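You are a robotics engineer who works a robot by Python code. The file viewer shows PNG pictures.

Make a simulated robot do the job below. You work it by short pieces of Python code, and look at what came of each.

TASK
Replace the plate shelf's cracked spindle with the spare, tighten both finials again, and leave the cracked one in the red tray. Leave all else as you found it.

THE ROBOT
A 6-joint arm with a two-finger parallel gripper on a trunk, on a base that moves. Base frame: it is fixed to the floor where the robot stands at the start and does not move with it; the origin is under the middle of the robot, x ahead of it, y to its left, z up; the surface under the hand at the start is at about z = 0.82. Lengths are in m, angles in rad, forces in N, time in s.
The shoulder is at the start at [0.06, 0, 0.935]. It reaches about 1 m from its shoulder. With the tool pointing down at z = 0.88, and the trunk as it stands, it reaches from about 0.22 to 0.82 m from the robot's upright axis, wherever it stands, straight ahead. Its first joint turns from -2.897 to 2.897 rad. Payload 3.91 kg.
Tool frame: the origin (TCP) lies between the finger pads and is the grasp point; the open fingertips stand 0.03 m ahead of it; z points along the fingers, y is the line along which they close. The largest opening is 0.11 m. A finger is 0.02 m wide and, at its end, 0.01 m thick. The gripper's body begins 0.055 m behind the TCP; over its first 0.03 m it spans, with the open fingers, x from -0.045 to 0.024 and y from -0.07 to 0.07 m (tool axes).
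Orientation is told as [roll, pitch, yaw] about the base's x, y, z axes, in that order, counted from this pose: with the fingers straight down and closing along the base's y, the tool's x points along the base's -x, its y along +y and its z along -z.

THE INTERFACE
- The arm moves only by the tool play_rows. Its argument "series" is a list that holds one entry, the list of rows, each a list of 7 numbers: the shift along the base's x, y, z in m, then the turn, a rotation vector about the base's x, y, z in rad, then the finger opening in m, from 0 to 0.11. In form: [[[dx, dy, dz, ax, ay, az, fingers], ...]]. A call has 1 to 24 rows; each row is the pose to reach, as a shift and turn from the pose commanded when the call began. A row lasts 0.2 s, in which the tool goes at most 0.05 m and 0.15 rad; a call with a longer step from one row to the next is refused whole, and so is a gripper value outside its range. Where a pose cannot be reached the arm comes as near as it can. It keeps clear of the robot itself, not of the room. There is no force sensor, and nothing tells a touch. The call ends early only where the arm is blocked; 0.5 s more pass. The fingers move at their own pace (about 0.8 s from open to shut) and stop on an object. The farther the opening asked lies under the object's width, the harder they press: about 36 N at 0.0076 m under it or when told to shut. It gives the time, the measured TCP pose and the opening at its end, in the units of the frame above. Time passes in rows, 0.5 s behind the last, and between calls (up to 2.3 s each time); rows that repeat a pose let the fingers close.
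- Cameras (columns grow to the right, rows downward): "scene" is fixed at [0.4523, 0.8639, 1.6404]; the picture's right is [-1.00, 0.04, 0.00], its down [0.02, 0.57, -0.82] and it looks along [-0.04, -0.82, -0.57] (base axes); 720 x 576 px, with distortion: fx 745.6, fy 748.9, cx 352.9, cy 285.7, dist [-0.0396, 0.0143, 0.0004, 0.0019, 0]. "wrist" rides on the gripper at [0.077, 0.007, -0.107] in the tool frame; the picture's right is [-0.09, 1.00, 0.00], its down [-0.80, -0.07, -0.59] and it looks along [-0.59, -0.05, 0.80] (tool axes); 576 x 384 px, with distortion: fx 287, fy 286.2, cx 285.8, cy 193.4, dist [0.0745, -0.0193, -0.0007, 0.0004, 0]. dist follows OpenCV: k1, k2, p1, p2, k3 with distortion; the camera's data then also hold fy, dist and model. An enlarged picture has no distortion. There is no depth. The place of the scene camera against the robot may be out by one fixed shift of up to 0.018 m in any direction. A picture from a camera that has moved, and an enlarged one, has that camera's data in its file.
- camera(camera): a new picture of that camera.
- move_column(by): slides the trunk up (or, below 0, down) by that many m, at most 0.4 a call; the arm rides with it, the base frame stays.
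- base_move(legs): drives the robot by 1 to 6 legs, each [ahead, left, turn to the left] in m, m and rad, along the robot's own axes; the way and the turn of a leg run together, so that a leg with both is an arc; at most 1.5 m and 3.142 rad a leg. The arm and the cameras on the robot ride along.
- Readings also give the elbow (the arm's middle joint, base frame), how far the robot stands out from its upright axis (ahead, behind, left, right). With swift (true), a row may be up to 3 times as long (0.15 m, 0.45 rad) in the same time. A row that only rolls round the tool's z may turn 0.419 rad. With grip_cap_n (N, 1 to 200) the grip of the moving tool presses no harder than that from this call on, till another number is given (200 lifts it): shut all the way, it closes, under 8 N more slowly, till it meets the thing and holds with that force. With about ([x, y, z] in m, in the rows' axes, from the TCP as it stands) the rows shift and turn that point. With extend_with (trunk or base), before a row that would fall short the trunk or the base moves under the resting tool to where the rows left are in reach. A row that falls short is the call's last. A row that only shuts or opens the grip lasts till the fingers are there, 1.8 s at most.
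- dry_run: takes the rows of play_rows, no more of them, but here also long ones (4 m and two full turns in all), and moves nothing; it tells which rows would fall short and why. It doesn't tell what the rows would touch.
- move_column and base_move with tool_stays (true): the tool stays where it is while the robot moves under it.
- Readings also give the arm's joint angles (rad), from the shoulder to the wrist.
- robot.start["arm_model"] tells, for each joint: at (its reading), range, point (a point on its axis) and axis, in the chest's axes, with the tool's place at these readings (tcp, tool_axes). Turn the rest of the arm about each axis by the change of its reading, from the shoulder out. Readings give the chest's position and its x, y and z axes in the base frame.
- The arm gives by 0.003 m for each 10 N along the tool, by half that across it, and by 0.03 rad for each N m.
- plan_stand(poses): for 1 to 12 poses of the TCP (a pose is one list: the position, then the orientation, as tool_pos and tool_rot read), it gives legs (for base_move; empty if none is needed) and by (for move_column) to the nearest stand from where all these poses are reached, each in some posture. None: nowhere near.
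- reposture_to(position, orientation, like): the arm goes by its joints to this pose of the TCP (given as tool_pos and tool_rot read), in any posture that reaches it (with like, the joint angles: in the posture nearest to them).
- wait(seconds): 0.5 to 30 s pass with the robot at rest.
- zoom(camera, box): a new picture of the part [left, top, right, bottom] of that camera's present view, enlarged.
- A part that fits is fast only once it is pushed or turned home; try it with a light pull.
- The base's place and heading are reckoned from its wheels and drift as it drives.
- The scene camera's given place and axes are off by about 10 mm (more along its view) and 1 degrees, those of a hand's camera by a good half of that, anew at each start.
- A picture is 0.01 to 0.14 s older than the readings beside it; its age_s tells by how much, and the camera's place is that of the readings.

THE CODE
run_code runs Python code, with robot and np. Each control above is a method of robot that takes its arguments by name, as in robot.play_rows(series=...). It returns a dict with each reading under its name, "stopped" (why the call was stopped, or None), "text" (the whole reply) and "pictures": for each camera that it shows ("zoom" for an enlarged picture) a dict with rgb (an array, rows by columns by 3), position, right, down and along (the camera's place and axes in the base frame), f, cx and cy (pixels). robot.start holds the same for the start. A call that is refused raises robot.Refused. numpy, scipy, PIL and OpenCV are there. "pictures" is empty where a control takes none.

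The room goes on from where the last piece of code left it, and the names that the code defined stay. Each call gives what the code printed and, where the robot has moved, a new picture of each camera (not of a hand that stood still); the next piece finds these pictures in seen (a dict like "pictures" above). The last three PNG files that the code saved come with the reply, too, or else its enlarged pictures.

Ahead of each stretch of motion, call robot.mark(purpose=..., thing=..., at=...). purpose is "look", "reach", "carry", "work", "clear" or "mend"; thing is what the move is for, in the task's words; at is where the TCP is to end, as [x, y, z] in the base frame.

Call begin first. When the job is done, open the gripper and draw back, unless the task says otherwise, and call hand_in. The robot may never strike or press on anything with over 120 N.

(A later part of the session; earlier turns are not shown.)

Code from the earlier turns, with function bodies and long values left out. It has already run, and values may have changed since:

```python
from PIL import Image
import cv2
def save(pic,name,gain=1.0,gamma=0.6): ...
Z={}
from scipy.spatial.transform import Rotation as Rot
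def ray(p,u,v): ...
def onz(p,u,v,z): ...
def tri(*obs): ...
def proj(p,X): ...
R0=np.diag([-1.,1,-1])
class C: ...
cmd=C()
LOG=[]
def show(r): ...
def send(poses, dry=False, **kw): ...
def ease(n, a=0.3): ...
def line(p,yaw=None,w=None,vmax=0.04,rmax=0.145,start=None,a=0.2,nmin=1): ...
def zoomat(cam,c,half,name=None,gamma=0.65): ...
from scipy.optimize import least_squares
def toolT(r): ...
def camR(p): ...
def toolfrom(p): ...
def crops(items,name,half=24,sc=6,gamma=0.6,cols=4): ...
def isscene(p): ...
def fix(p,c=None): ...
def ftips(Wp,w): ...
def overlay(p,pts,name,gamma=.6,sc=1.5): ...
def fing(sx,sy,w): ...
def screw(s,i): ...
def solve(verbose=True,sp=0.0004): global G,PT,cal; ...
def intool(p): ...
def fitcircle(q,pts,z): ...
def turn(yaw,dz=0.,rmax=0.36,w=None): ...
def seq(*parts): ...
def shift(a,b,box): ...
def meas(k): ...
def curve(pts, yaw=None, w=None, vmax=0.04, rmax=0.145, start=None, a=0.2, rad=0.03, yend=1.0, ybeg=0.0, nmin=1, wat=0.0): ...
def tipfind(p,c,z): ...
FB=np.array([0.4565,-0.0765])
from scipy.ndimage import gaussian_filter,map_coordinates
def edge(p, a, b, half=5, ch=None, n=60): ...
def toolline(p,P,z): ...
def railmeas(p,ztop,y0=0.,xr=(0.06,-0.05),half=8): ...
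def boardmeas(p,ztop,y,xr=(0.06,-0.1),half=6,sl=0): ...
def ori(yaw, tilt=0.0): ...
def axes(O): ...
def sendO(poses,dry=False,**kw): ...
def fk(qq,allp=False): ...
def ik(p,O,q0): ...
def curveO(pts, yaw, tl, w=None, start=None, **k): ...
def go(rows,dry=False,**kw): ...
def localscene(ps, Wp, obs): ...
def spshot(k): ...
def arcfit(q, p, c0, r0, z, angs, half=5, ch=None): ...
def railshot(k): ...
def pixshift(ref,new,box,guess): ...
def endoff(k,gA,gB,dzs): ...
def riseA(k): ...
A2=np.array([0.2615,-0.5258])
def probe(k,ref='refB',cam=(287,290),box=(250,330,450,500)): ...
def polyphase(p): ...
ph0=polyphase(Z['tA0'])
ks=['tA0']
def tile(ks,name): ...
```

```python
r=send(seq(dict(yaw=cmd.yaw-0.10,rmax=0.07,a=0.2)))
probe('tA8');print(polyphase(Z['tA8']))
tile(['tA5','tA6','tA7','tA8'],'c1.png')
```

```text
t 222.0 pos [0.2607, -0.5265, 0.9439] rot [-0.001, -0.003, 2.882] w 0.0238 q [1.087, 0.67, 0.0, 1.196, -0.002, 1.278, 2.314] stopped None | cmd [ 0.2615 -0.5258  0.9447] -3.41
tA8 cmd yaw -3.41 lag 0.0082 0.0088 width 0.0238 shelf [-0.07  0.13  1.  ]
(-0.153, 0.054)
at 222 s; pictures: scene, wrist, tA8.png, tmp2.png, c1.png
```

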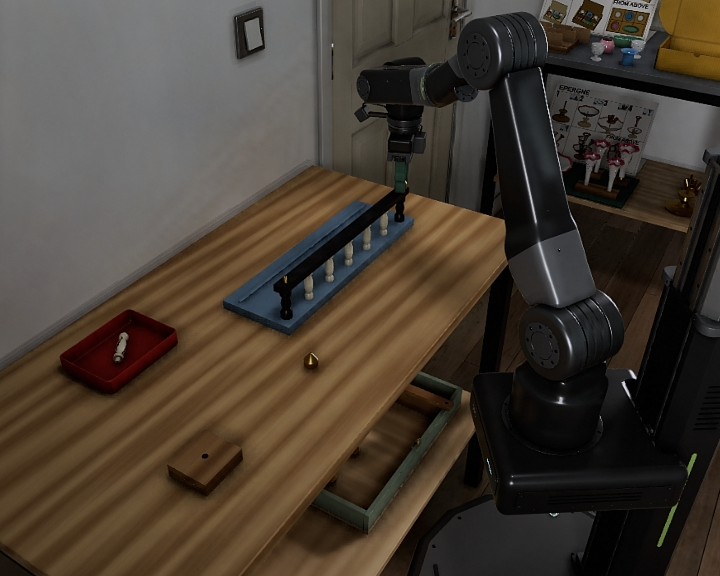

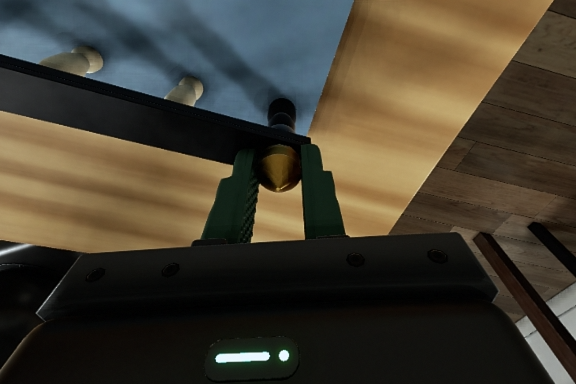

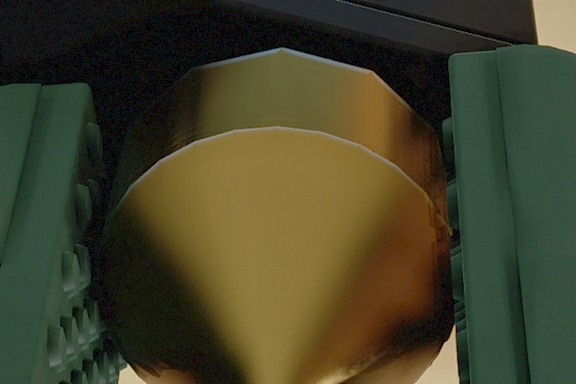

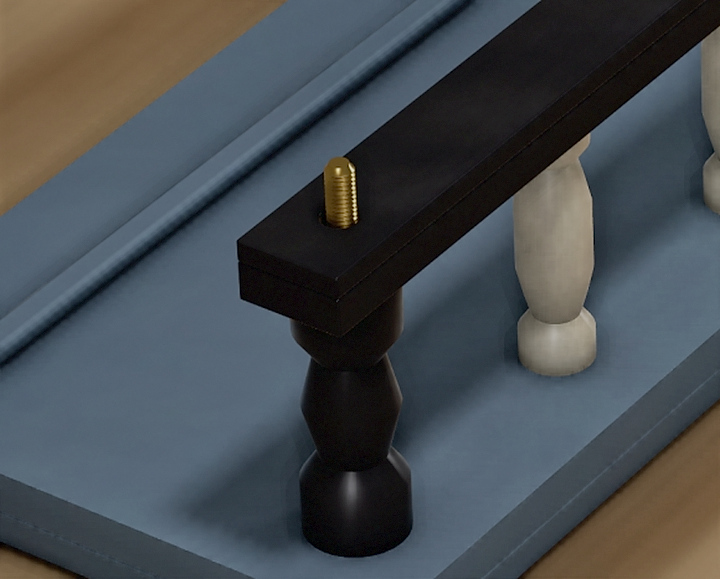

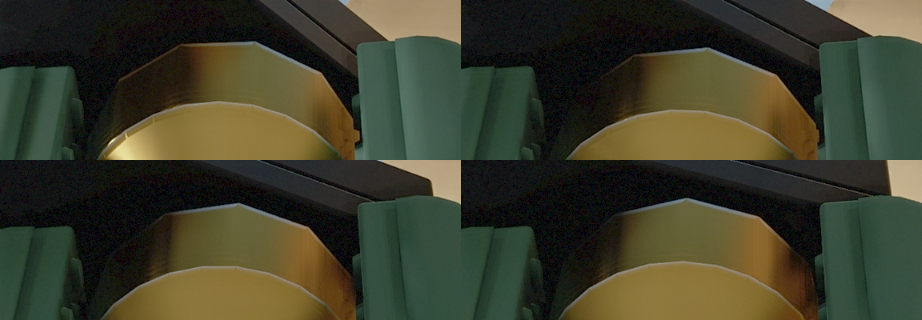

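```python
robot.mark(purpose='clear',thing='far finial',at=[*A2,0.98])
r=send(seq(dict(w=0.042,rep=2),dict(dz=0.035,vmax=0.022)))
robot.mark(purpose='reach',thing='near finial',at=[*FB,0.8527])
rows=curve([[*A2,1.01],[FB[0]-0.005,FB[1]-0.005,1.0],[*FB,0.89]],yaw=-0.494,w=0.044,rad=0.06,yend=0.96,rmax=0.149)
print(len(rows));r=send(rows)
W47=robot.camera(camera='wrist')['pictures']['wrist']
zoomat('wrist',(285,140),72,'w47',gamma=.6)
t,R=toolfrom(W47);print(t,Rot.from_matrix(R@R0.T).as_euler('xyz'))
h=riseA('s47')
```

```text
t 223.6 pos [0.2608, -0.5271, 0.9793] rot [-0.004, -0.004, 2.873] w 0.0419 q [1.087, 0.642, 0.0, 1.138, -0.002, 1.365, 2.323] stopped None | cmd [ 0.2615 -0.5258  0.9797] -3.41
25
t 228.9 pos [0.4569, -0.0762, 0.893] rot [-0.001, 0.004, -0.498] w 0.0439 q [0.028, 0.429, 0.0, 1.756, 0.002, 0.96, 0.468] stopped None | cmd [ 0.4564 -0.0766  0.8929] -0.494
t 229.8 pos [0.4565, -0.076, 0.8905] rot [-0.001, 0.004, -0.498] w 0.0439 q [0.03, 0.433, 0.0, 1.761, 0.002, 0.949, 0.469] stopped None | cmd [ 0.4565 -0.0765  0.89  ] -0.494
[ 0.455  -0.0776  0.8893] [ 0.0001  0.002  -0.4983]
s47 shoulder [-21.    25.     0.43] tip [19.36  8.24  0.68] post [25.   25.    0.31] rise mm 0.92 6.37
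at 230 s; pictures: scene, wrist, w47.png, s47.png
```

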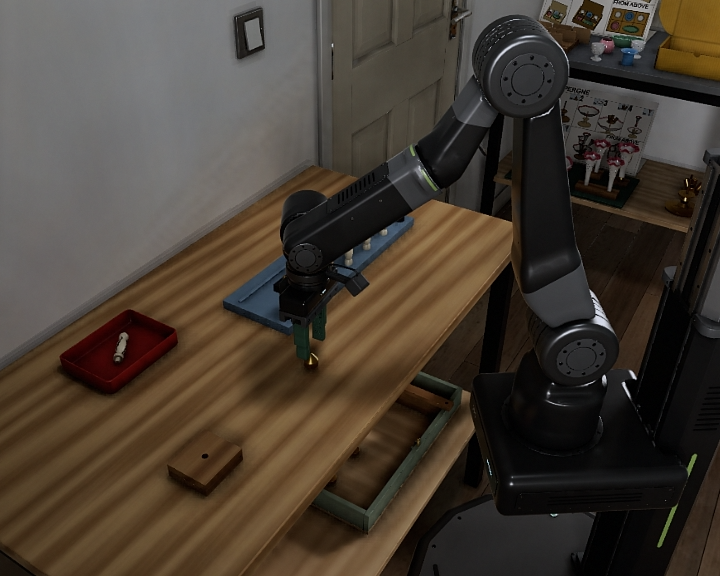

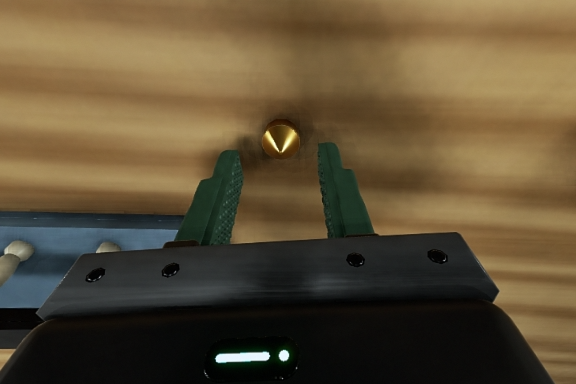

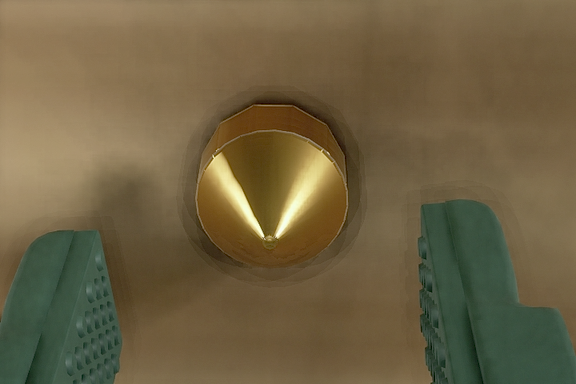

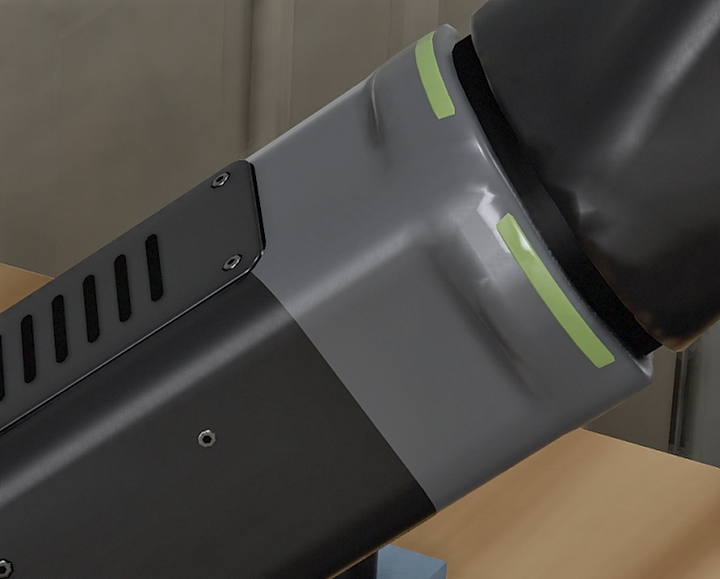

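```python
X=onz(intool(Z['w47']),269,242,0.041);print(X)
d=axes(ori(cmd.yaw))@np.array([X[0],X[1],0]);print(d)
FBg=cmd.p[:2]+d[:2]
r=send(seq(dict(p=[*FBg,0.8522],w=0.036,vmax=0.02),dict(w=0.0,rep=3)))
zoomat('wrist',(285,160),72,'w48',gamma=.6)
B2=np.array([0.4988,-0.1914])
robot.mark(purpose='carry',thing='near finial',at=[*B2,0.949])
r=send(curve([[*FBg,1.0],[*B2,1.0],[*B2,0.984]],yaw=0.3,rad=0.06,vmax=0.035,ybeg=0.15))
W49=robot.camera(camera='wrist')['pictures']['wrist']
zoomat('wrist',(285,140),72,'w49',gamma=.6)
zoomat('scene',(287,265),40,'s49',gamma=.5)
t,R=toolfrom(W49);print(t,Rot.from_matrix(R@R0.T).as_euler('xyz'))
```

```text
[-0.0007  0.0003  0.041 ]
[ 0.0007 -0.0001  0.    ]
t 231.7 pos [0.4571, -0.0777, 0.8516] rot [-0.001, 0.004, -0.492] w 0.0235 q [0.03, 0.504, 0.0, 1.798, 0.002, 0.843, 0.461] stopped None | cmd [ 0.4572 -0.0766  0.8522] -0.494
t 234.1 pos [0.4986, -0.1911, 0.9838] rot [0.002, -0.002, 0.299] w 0.0235 q [0.276, 0.454, 0.0, 1.415, 0.003, 1.271, -0.574] stopped None | cmd [ 0.4988 -0.1914  0.984 ] 0.3
[ 0.4966 -0.1921  0.9836] [ 0.0025 -0.0001  0.2971]
at 234 s; pictures: scene, wrist, w48.png, w49.png, s49.png
```

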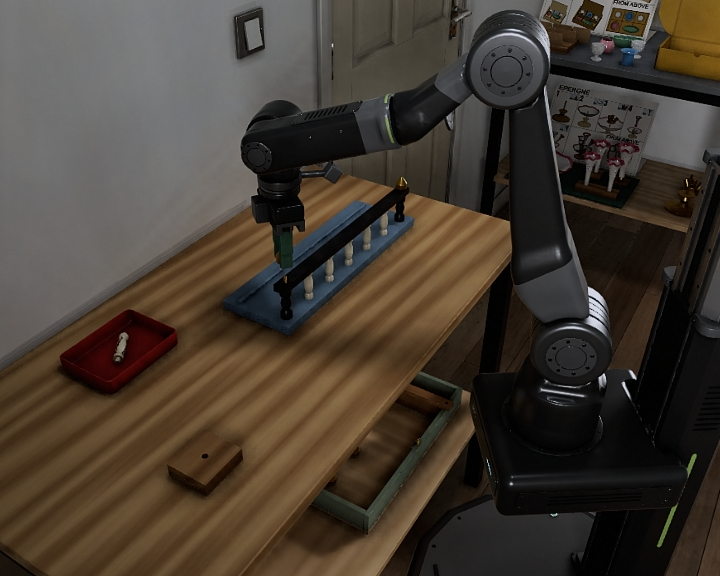

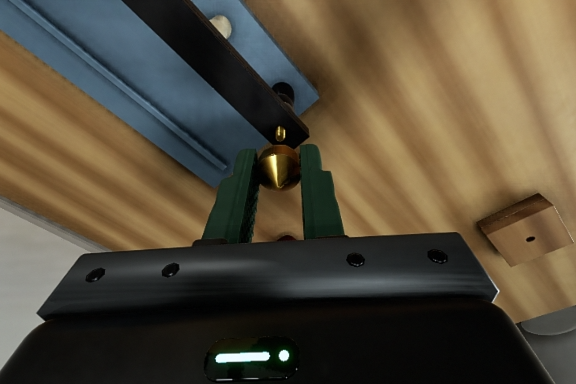

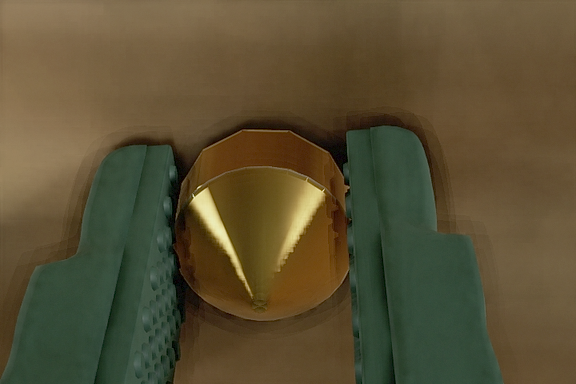

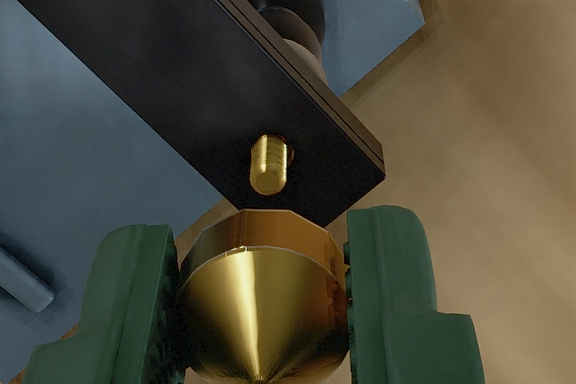

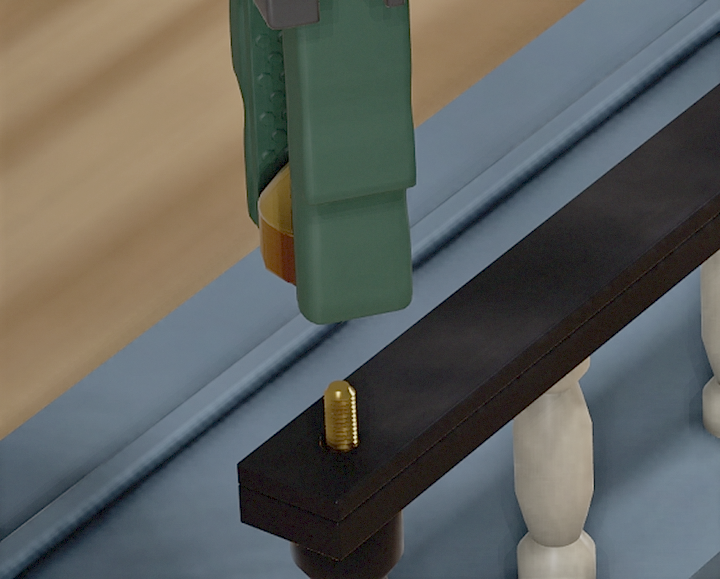

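```python
print(onz(intool(Z['w49']),268,182,0.9838-0.9255),onz(intool(Z['w12a']),270,188,0.9815-0.9255),onz(intool(Z['w48']),260,306,0.0028))
B2=B2+np.array([0.0001,-0.0003])
robot.mark(purpose='work',thing='near finial',at=[*B2,0.945])
r=send(seq(dict(p=[*B2,0.962],vmax=0.012,a=0.1),dict(p=[*B2,0.9478],vmax=0.004,a=0.1)))
zoomat('wrist',(285,160),72,'w50',gamma=.6)
zoomat('scene',(287,270),50,'s50',gamma=.5)
print(shift(Z['s16g'],Z['s50'],(300,490,400,550)))
```

```text
[ 0.0009 -0.0001  0.0583] [0.0009 0.0003 0.056 ] [-0.      0.0001  0.0028]
t 235.8 pos [0.499, -0.1937, 0.9495] rot [0.005, -0.002, 0.297] w 0.0235 q [0.278, 0.492, 0.0, 1.466, 0.005, 1.18, -0.576] stopped None | cmd [ 0.4989 -0.1917  0.9478] 0.3
[-4.67 -3.27  0.99]
at 236 s; pictures: scene, wrist, w50.png, s50.png
```

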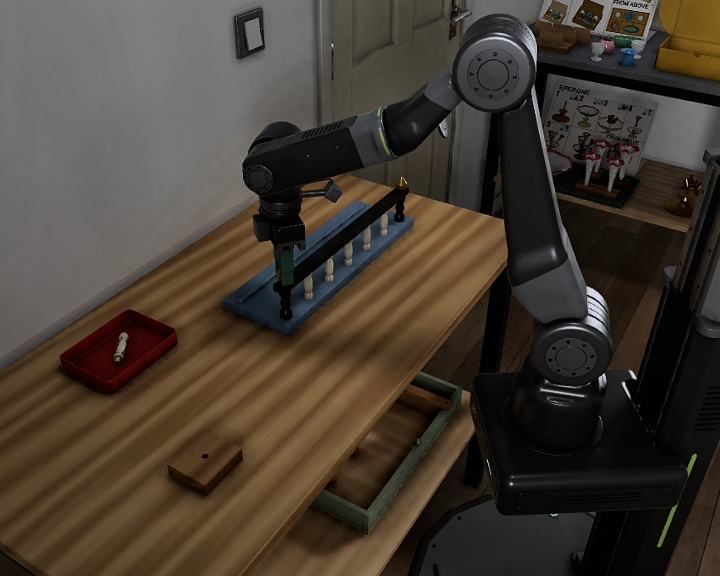

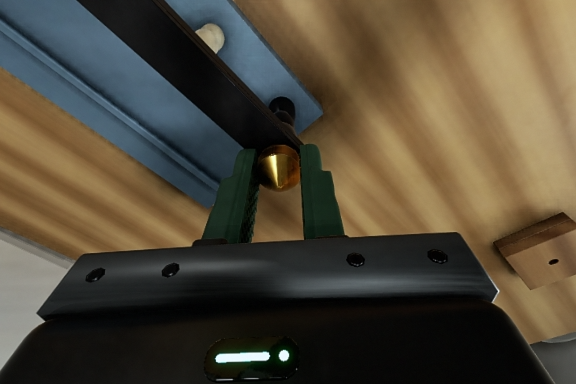

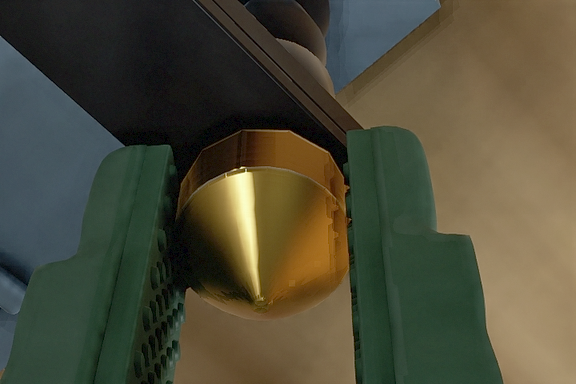

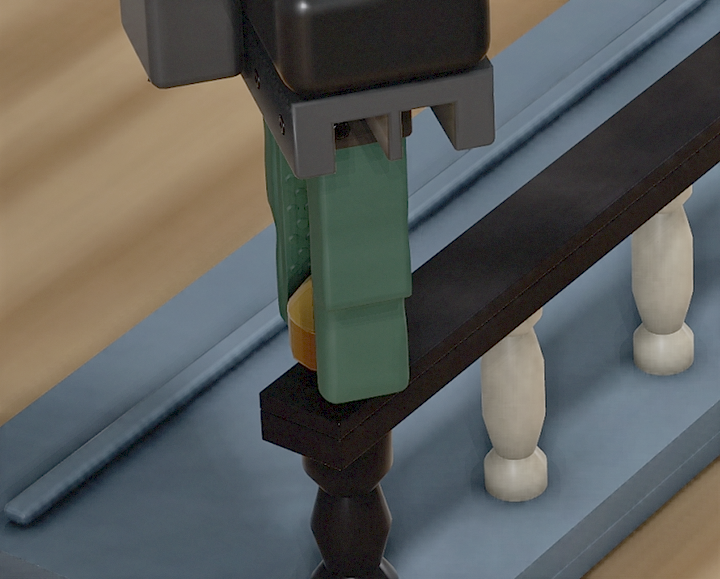

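```python
def riseB(k):
    Z[k]=robot.zoom(camera='scene',box=[240,245,360,341])['pictures']['zoom'];save(Z[k],k+'.png')
    a=shift(Z['sB2'],Z[k],(278,160,318,232));b=shift(Z['sB2'],Z[k],(240,380,325,460))
    pp=(proj(fix(Z[k]),[*B2,0.925])-proj(fix(Z[k]),[*B2,0.926]))[1]
    print(k,'finial',a,'post',b,'rise mm',round((b[1]-a[1])/pp,2));return (b[1]-a[1])/pp
r=send(seq(dict(yaw=-3.2,dz=-0.0008,rmax=0.38,a=0.15)))
B2=np.array([0.4989,-0.1918])
r=send(seq(dict(p=[*B2,0.9481],w=0.038,rep=1),dict(yaw=2.6,rmax=0.40,a=0.12)))
h=riseB('s51')
```

```text
t 238.4 pos [0.499, -0.1923, 0.948] rot [-0.001, -0.002, 3.079] w 0.0235 q [0.276, 0.496, 0.0, 1.464, 0.0, 1.182, 2.929] stopped None | cmd [ 0.4989 -0.1917  0.947 ] -3.2
t 242.5 pos [0.4987, -0.1905, 0.9487] rot [0.003, 0.0, 2.601] w 0.0382 q [0.272, 0.494, 0.0, 1.471, -0.003, 1.176, -2.873] stopped None | cmd [ 0.4989 -0.1918  0.9481] 2.6
s51 finial [ -4.07 -12.03   0.99] post [-3.88 -1.44  0.96] rise mm 3.62
at 242 s; pictures: scene, wrist, s51.png
```

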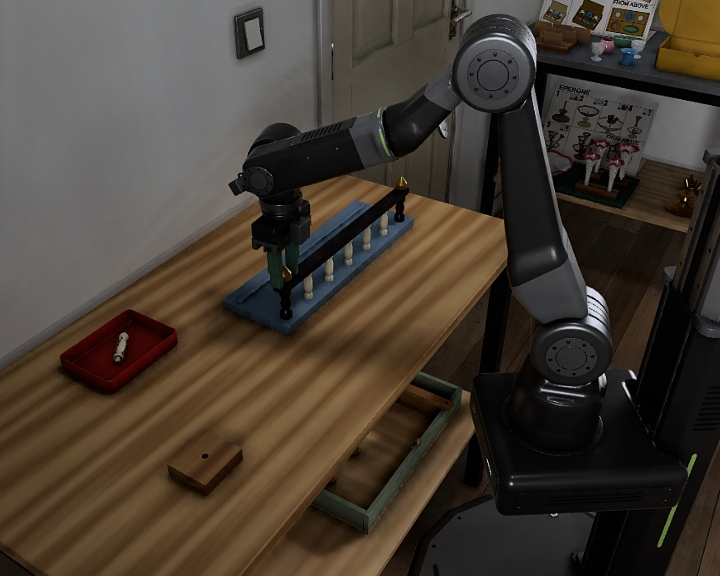

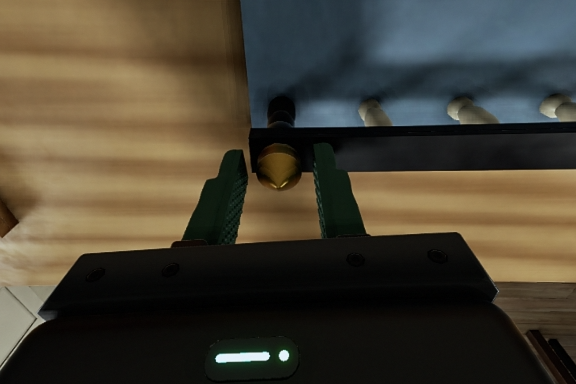

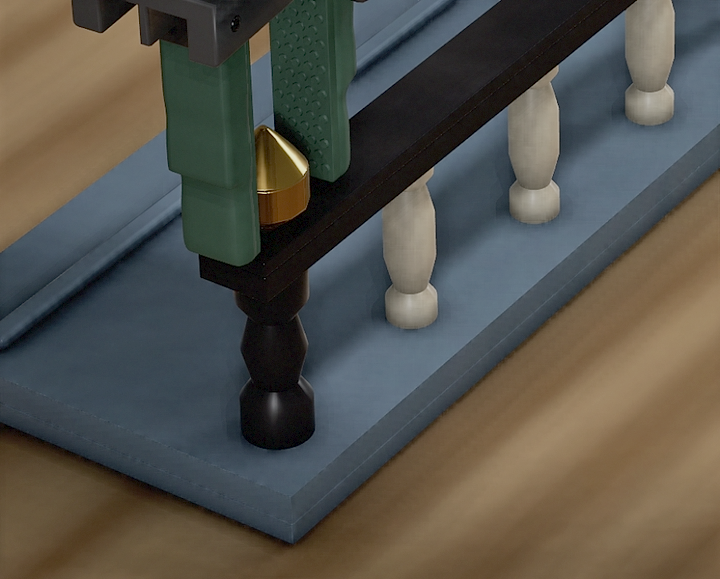

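```python
for i in range(1,4):
    r=send(seq(dict(w=0.0,rep=2),dict(yaw=-3.2,dz=-0.0013,rmax=0.38,a=0.12)))
    if r['stopped']: break
    r=send(seq(dict(p=[*B2,0.9481-0.00092*i],w=0.038,rep=1),dict(yaw=2.6,rmax=0.40,a=0.12)))
    h2=riseB('s52')
    if r['stopped'] or not 0.6<h-h2<1.25 or h2<1.1: break
    h=h2
```

```text
t 247.3 pos [0.4983, -0.1916, 0.9471] rot [0.001, 0.0, 3.083] w 0.0239 q [0.274, 0.496, 0.0, 1.471, -0.002, 1.175, 2.927] stopped None | cmd [ 0.4989 -0.1918  0.9468] -3.2
t 251.7 pos [0.4982, -0.1911, 0.9476] rot [0.001, -0.003, 2.598] w 0.0379 q [0.274, 0.496, 0.0, 1.468, -0.002, 1.182, -2.873] stopped None | cmd [ 0.4989 -0.1918  0.9472] 2.6
s52 finial [-4.17 -9.6   0.99] post [-3.64 -1.41  0.96] rise mm 2.8
t 256.7 pos [0.4986, -0.1917, 0.9472] rot [-0.001, -0.002, 3.082] w 0.0236 q [0.276, 0.497, 0.0, 1.468, 0.002, 1.178, 2.925] stopped None | cmd [ 0.4989 -0.1918  0.9459] -3.2
t 260.9 pos [0.4996, -0.1926, 0.9469] rot [-0.001, -0.002, 2.605] w 0.0385 q [0.274, 0.499, 0.0, 1.468, -0.002, 1.176, -2.878] stopped None | cmd [ 0.4989 -0.1918  0.9463] 2.6
s52 finial [-3.93 -6.97  0.99] post [-3.62 -1.47  0.96] rise mm 1.88
t 265.7 pos [0.5, -0.1919, 0.945] rot [0.001, -0.004, 3.082] w 0.0234 q [0.274, 0.499, 0.0, 1.471, -0.003, 1.171, 2.929] stopped None | cmd [ 0.4989 -0.1918  0.945 ] -3.2
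t 269.9 pos [0.5, -0.1929, 0.9453] rot [-0.001, -0.006, 2.604] w 0.0384 q [0.278, 0.499, 0.0, 1.466, 0.002, 1.178, -2.88] stopped None | cmd [ 0.4989 -0.1918  0.9453] 2.6
s52 finial [-4.88 -3.82  0.99] post [-4.39 -0.73  0.96] rise mm 1.06
at 270 s; pictures: scene, wrist, s52.png
```

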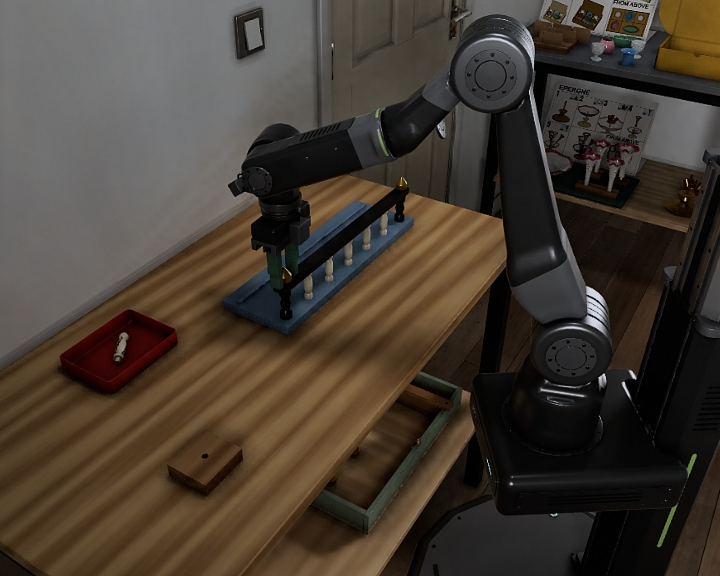

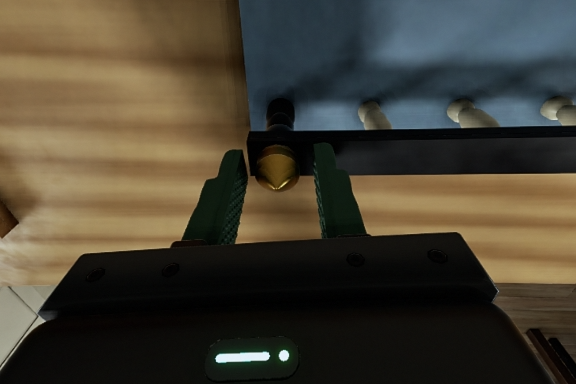

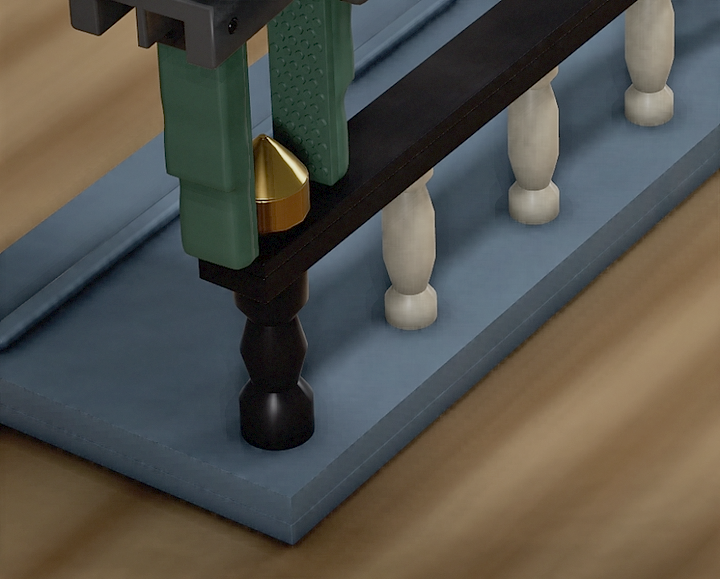

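```python
zoomat('scene',(402,205),40,'refA')
r=send(seq(dict(w=0.0,rep=2),dict(yaw=-2.0,dz=-0.0007,rmax=0.36,a=0.2)))
pb=lambda k:probe(k,ref='refA',cam=(402,205),box=(270,280,480,450))
pb('tB0');print(polyphase(Z['tB0']))
```

```text
t 274.3 pos [0.4997, -0.1927, 0.9449] rot [-0.003, 0.0, -1.998] w 0.0239 q [0.276, 0.501, 0.0, 1.468, 0.0, 1.176, 1.721] stopped None | cmd [ 0.4989 -0.1918  0.9446] -2.0
tB0 cmd yaw -2.0 lag 0.0017 0.002 width 0.0239 shelf [ 0.02 -0.02  1.  ]
(0.219, 0.006)
at 274 s; pictures: scene, wrist, refA.png, tB0.png, tmp2.png
```

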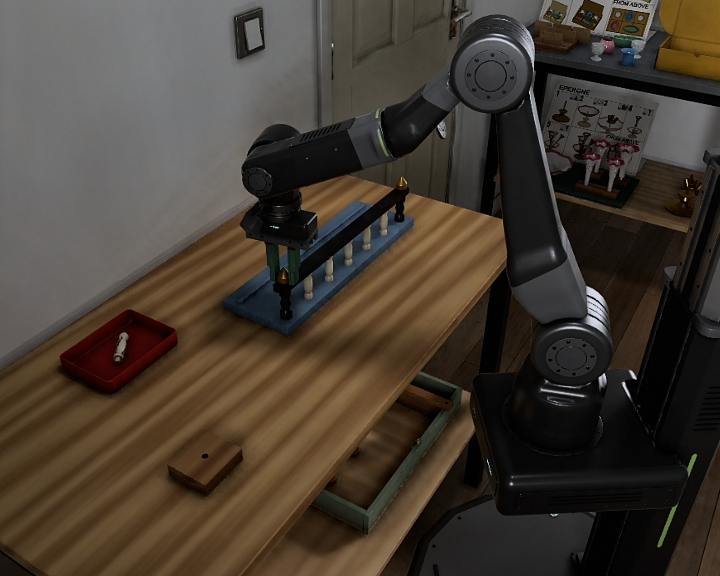

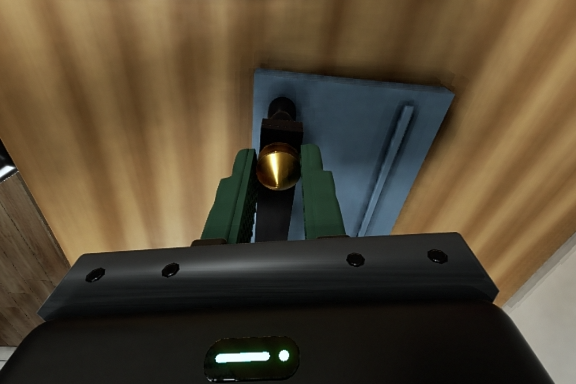

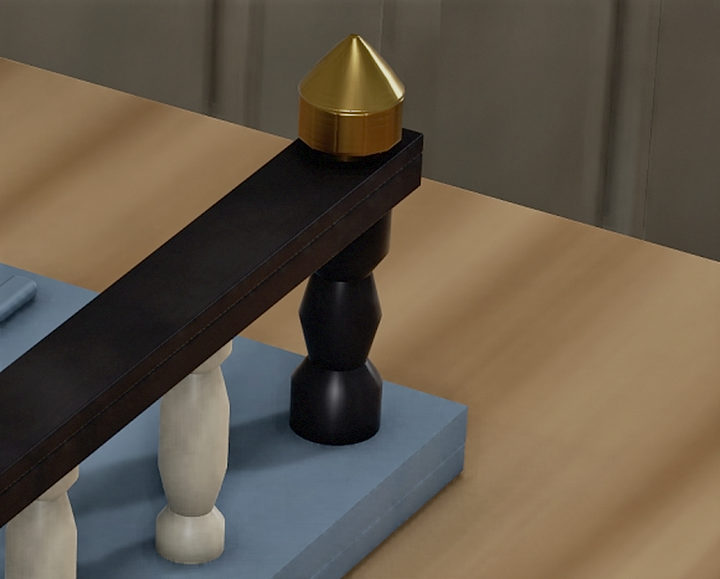

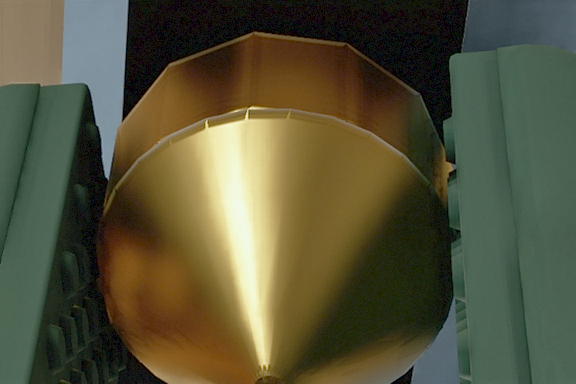

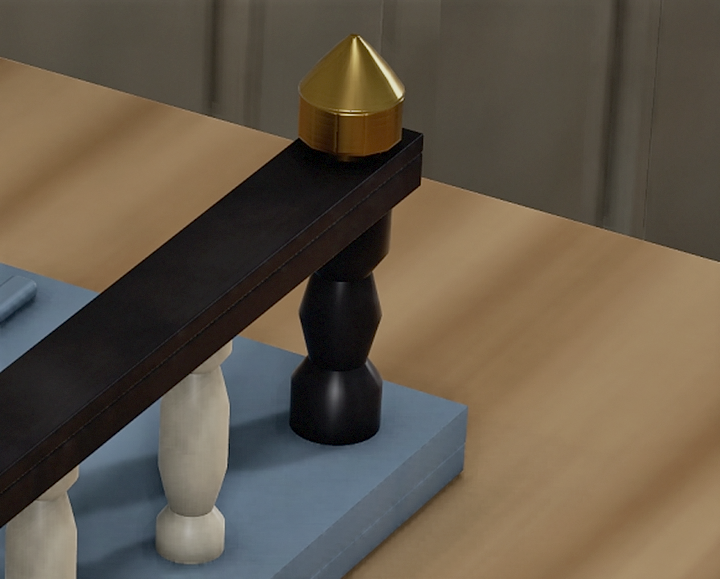

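```python
ph0=polyphase(Z['tB0']);ks=['tB0']
for i in range(1,5):
    r=send(seq(dict(yaw=cmd.yaw-0.3,rmax=0.16,a=0.2)))
    k='tB%d'%i;l1,l2,sh=pb(k);ph=polyphase(Z[k]);print('phase',ph);ks.append(k)
    dph=(ph[0]-ph0[0]+np.pi/12)%(np.pi/6)-np.pi/12
    if abs(dph)>0.04 or np.hypot(*sh[:2])>3 or (l1+l2)/2>0.008: break
tile(ks,'c1.png')
```

```text
t 275.3 pos [0.4988, -0.1918, 0.9448] rot [-0.005, -0.002, -2.299] w 0.0233 q [0.276, 0.499, 0.0, 1.47, 0.0, 1.175, 2.021] stopped None | cmd [ 0.4989 -0.1918  0.9446] -2.3
tB1 cmd yaw -2.3 lag -0.0004 0.001 width 0.0233 shelf [ 0.02 -0.02  1.  ]
phase (-0.077, 0.006)
at 275 s; pictures: scene, wrist, tB1.png, tmp2.png, c1.png
```

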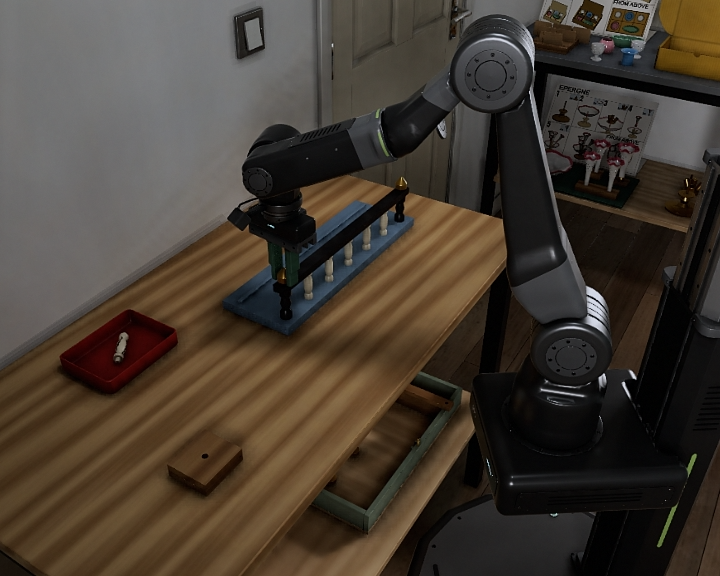

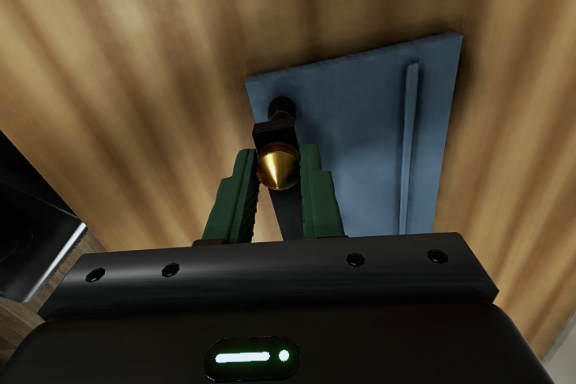

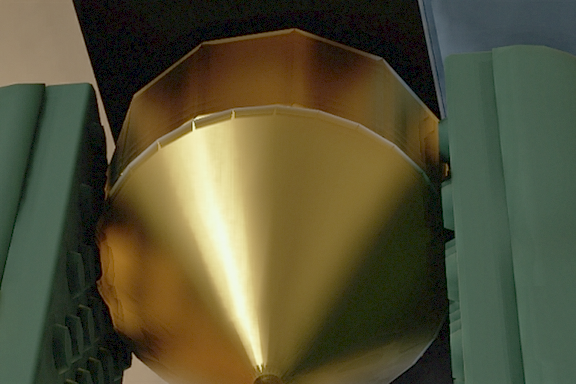

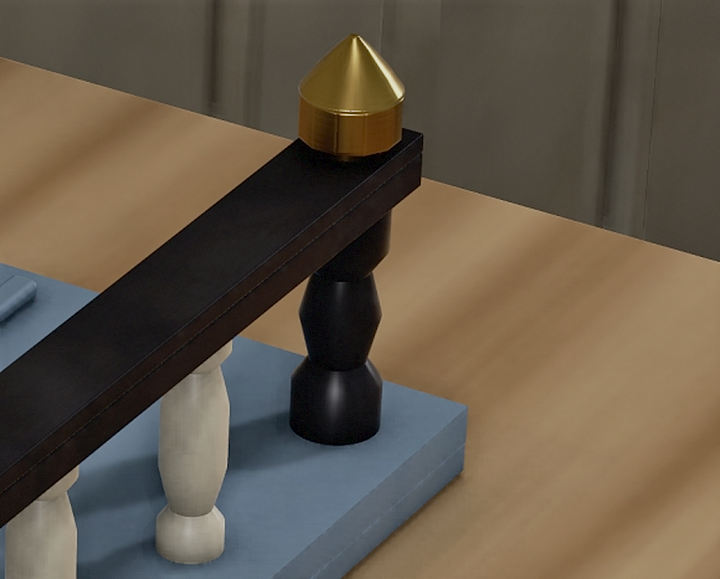

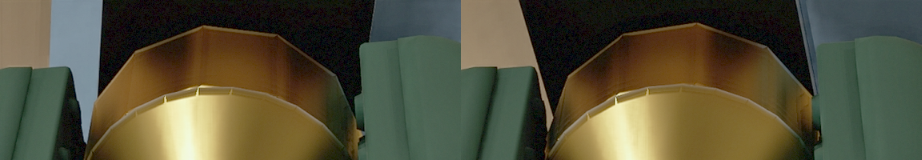

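```python
r=send(seq(dict(yaw=cmd.yaw-0.14,rmax=0.07,a=0.2)))
pb('tB2');print(polyphase(Z['tB2']))
h=riseB('s53')
```

```text
t 276.1 pos [0.4986, -0.1917, 0.9447] rot [0.003, 0.003, -2.433] w 0.0234 q [0.278, 0.497, 0.0, 1.475, 0.002, 1.168, 2.152] stopped None | cmd [ 0.4989 -0.1918  0.9446] -2.44
tB2 cmd yaw -2.44 lag 0.0094 0.007 width 0.0234 shelf [0.02 0.   1.  ]
(-0.189, 0.013)
s53 finial [-7.   25.    0.25] post [-4.13  0.24  0.91] rise mm -8.47
at 276 s; pictures: scene, wrist, tB2.png, tmp2.png, s53.png
```

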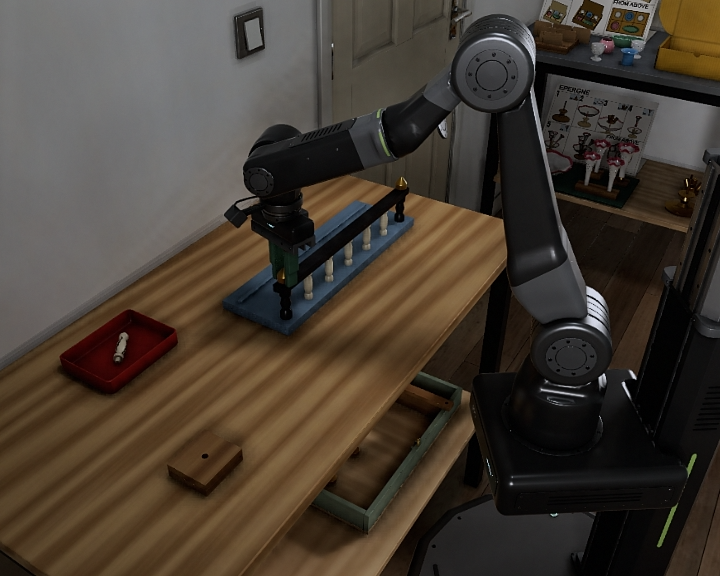

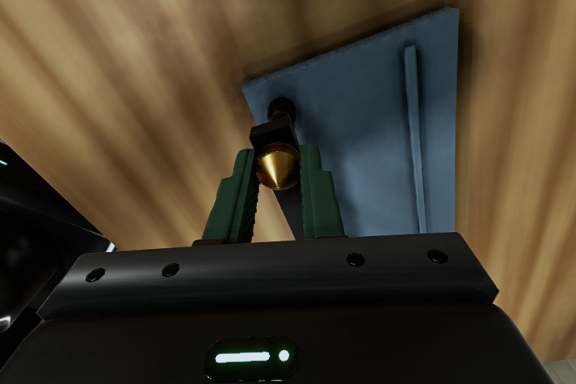

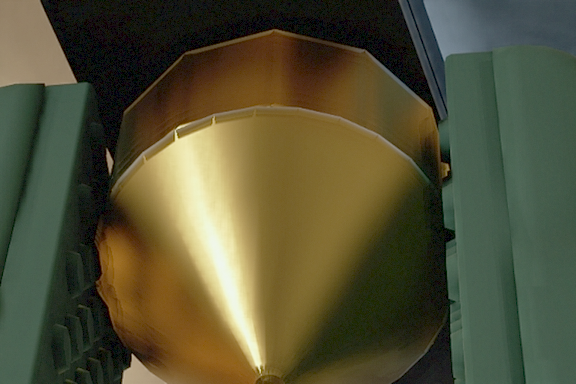

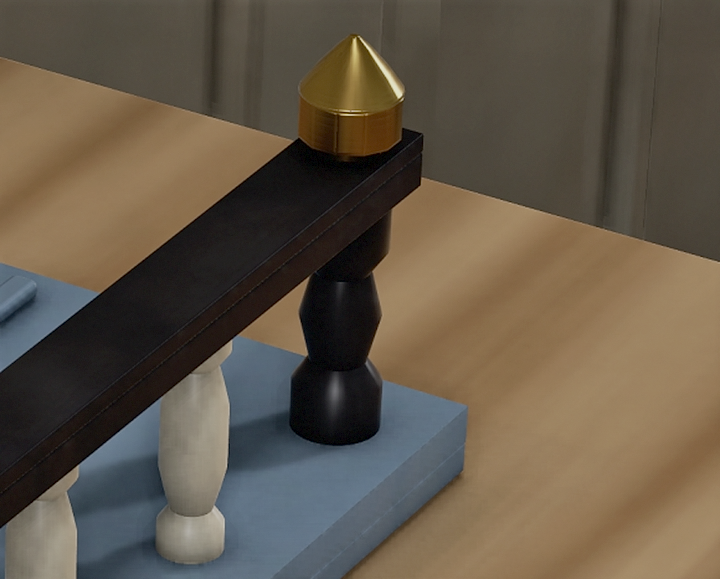

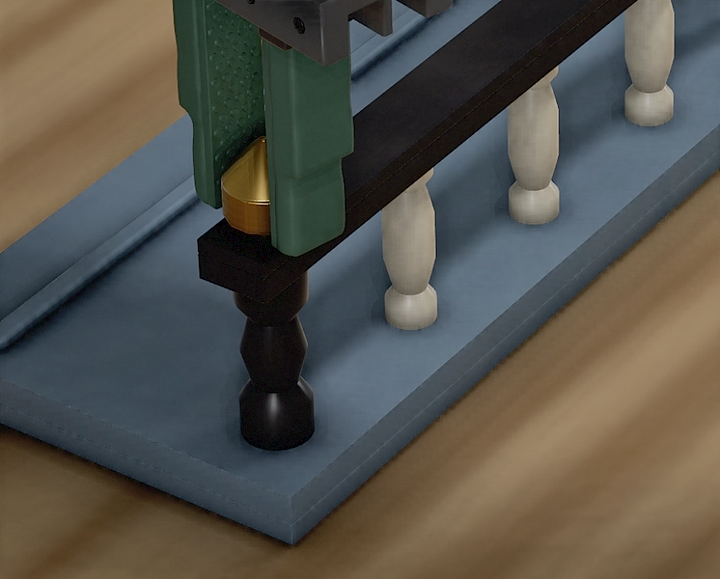

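```python
end=np.array([0.44,-0.13,1.08])
robot.mark(purpose='clear',thing='near finial',at=list(end))
rows=seq(dict(w=0.045,rep=2))
rows+=curve([[*B2,1.02],end],w=0.07,start=rows[-1],rad=0.04,vmax=0.035,wat=0.5)
r=send(rows)
Z['fB']=robot.zoom(camera='scene',box=[240,245,360,341])['pictures']['zoom']
Z['fA']=robot.zoom(camera='scene',box=[340,160,460,256])['pictures']['zoom']
print('B finial',shift(Z['sB2'],Z['fB'],(222,132,318,236)),'rail',shift(Z['sB2'],Z['fB'],(195,225,280,300)),'post',shift(Z['sB2'],Z['fB'],(240,380,325,460)))
print('A finial',shift(Z['sA'],Z['fA'],(325,95,402,182)),'rail',shift(Z['sA'],Z['fA'],(385,170,420,215)),'post',shift(Z['sA'],Z['fA'],(315,300,390,380)))
save(Z['fA'],'fA.png');save(Z['fB'],'fB.png')
zoomat('scene',(120,350),70,'fT',gamma=.6)
```

```text
t 278.8 pos [0.4401, -0.131, 1.0793] rot [-0.001, 0.003, -2.441] w 0.0704 q [0.168, 0.213, 0.0, 1.443, 0.002, 1.482, 2.274] stopped None | cmd [ 0.44 -0.13  1.08] -2.44
B finial [-4.11 -1.07  0.97] rail [-5.88 -0.39  0.99] post [-3.84  0.43  0.89]
A finial [4.06 2.66 0.87] rail [2.04 2.13 0.99] post [3.54 1.09 0.98]
at 279 s; pictures: scene, wrist, fA.png, fB.png, fT.png
```

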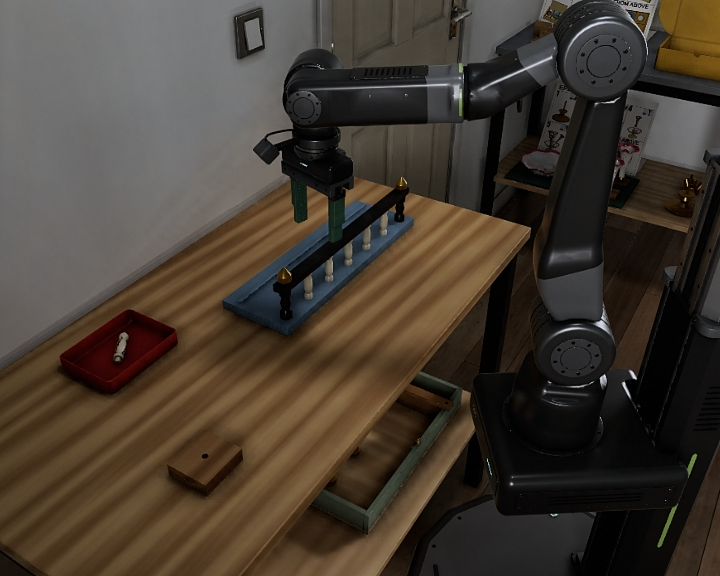

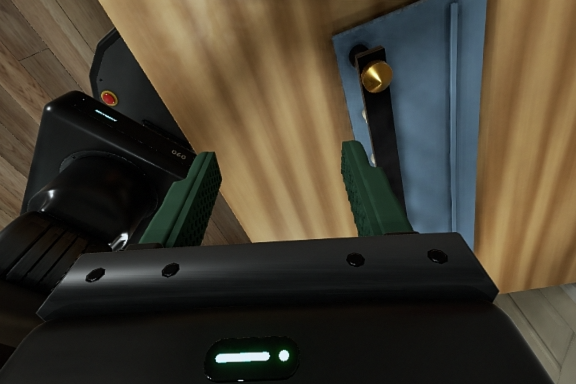

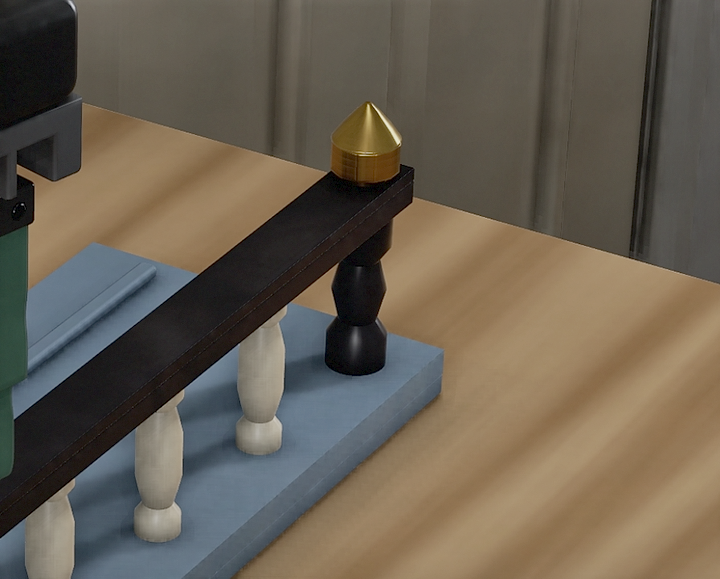

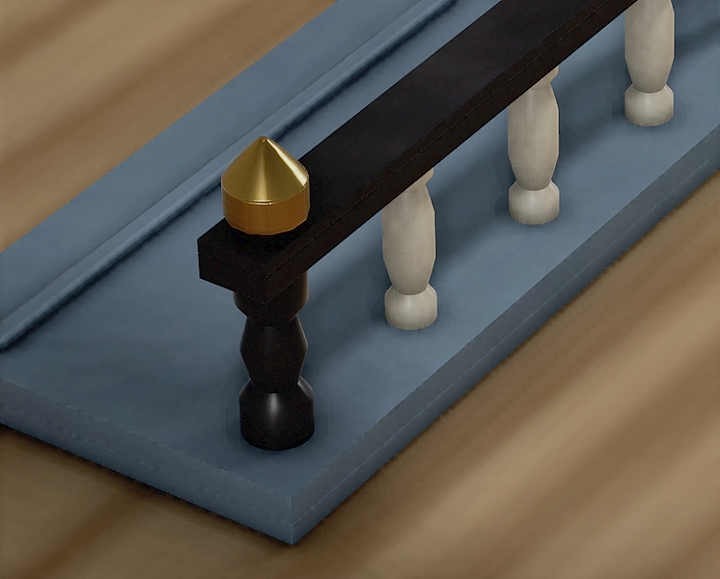

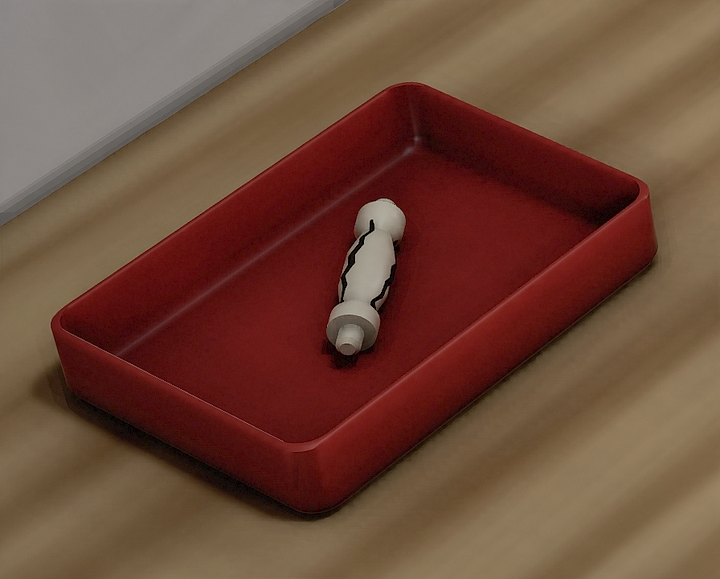

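```python
def lineof(p,a,b,ch=None,half=5):
    P=edge(p,a,b,half,ch=ch,n=30);c=P.mean(0);d=np.linalg.svd(P-c)[2][0];return c,d
def cross(l1,l2):
    t=np.linalg.solve(np.array([l1[1],-l2[1]]).T,l2[0]-l1[0]);return l1[0]+t[0]*l1[1]
def corner(p,o,s1,s2,ch1=None,ch2=None):
    o=np.array(o);return cross(lineof(p,*(np.array(s1)+o),ch=ch1),lineof(p,*(np.array(s2)+o),ch=ch2))
rb=[1,0,-1]
for k,o in(('sB2',(0,0)),('fB',(-4,-1))):
    tip=corner(Z[k],o,[(260,143),(234,171)],[(277,143),(304,164)],rb,rb)
    brd=corner(Z[k],o,[(100,473),(285,541)],[(310,537),(450,416)],rb,rb)
    rl=corner(Z[k],o,[(204,245),(205,272)],[(209,281),(234,291)])
    print(k,'tip',tip,'board',brd,'rail',rl,'tip-board',tip-brd,'tip-rail',tip-rl)
for k,o in(('sA',(0,0)),('fA',(3.5,2))):
    tip=corner(Z[k],o,[(357,104),(333,125)],[(371,104),(394,128)],rb,rb)
    brd=corner(Z[k],o,[(390,334),(432,345)],[(440,353),(438,385)],rb,rb)
    print(k,'tip',tip,'board',brd,'tip-board',tip-brd)
crops([(Z['sB2'],268,200),(Z['fB'],264,199),(Z['sA'],365,155),(Z['fA'],368.5,157)],'c1.png',half=80,sc=3,cols=2)
```

```text
sB2 tip [266.6617 132.6579] board [298.3645 545.9241] rail [205.1389 278.2084] tip-board [ -31.7028 -413.2662] tip-rail [  61.5227 -145.5506]
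fB tip [261.9348 131.3222] board [293.903  543.7417] rail [199.0009 277.8251] tip-board [ -31.9682 -412.4196] tip-rail [  62.9338 -146.503 ]
sA tip [364.9213  94.2984] board [440.1474 346.3326] tip-board [ -75.2261 -252.0343]
fA tip [368.5367  96.4578] board [443.9901 348.9891] tip-board [ -75.4534 -252.5313]
at 279 s; pictures: c1.png
```

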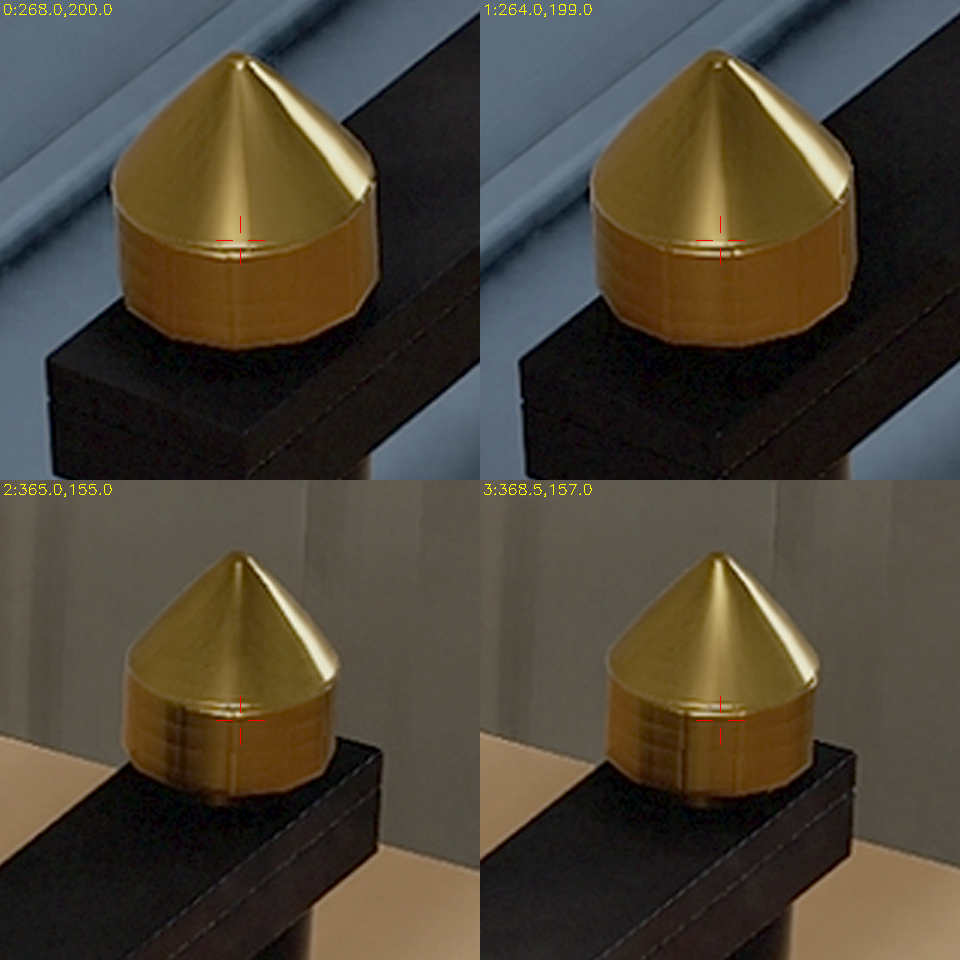

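Request:
hand_in()

```text
Handed in.
```

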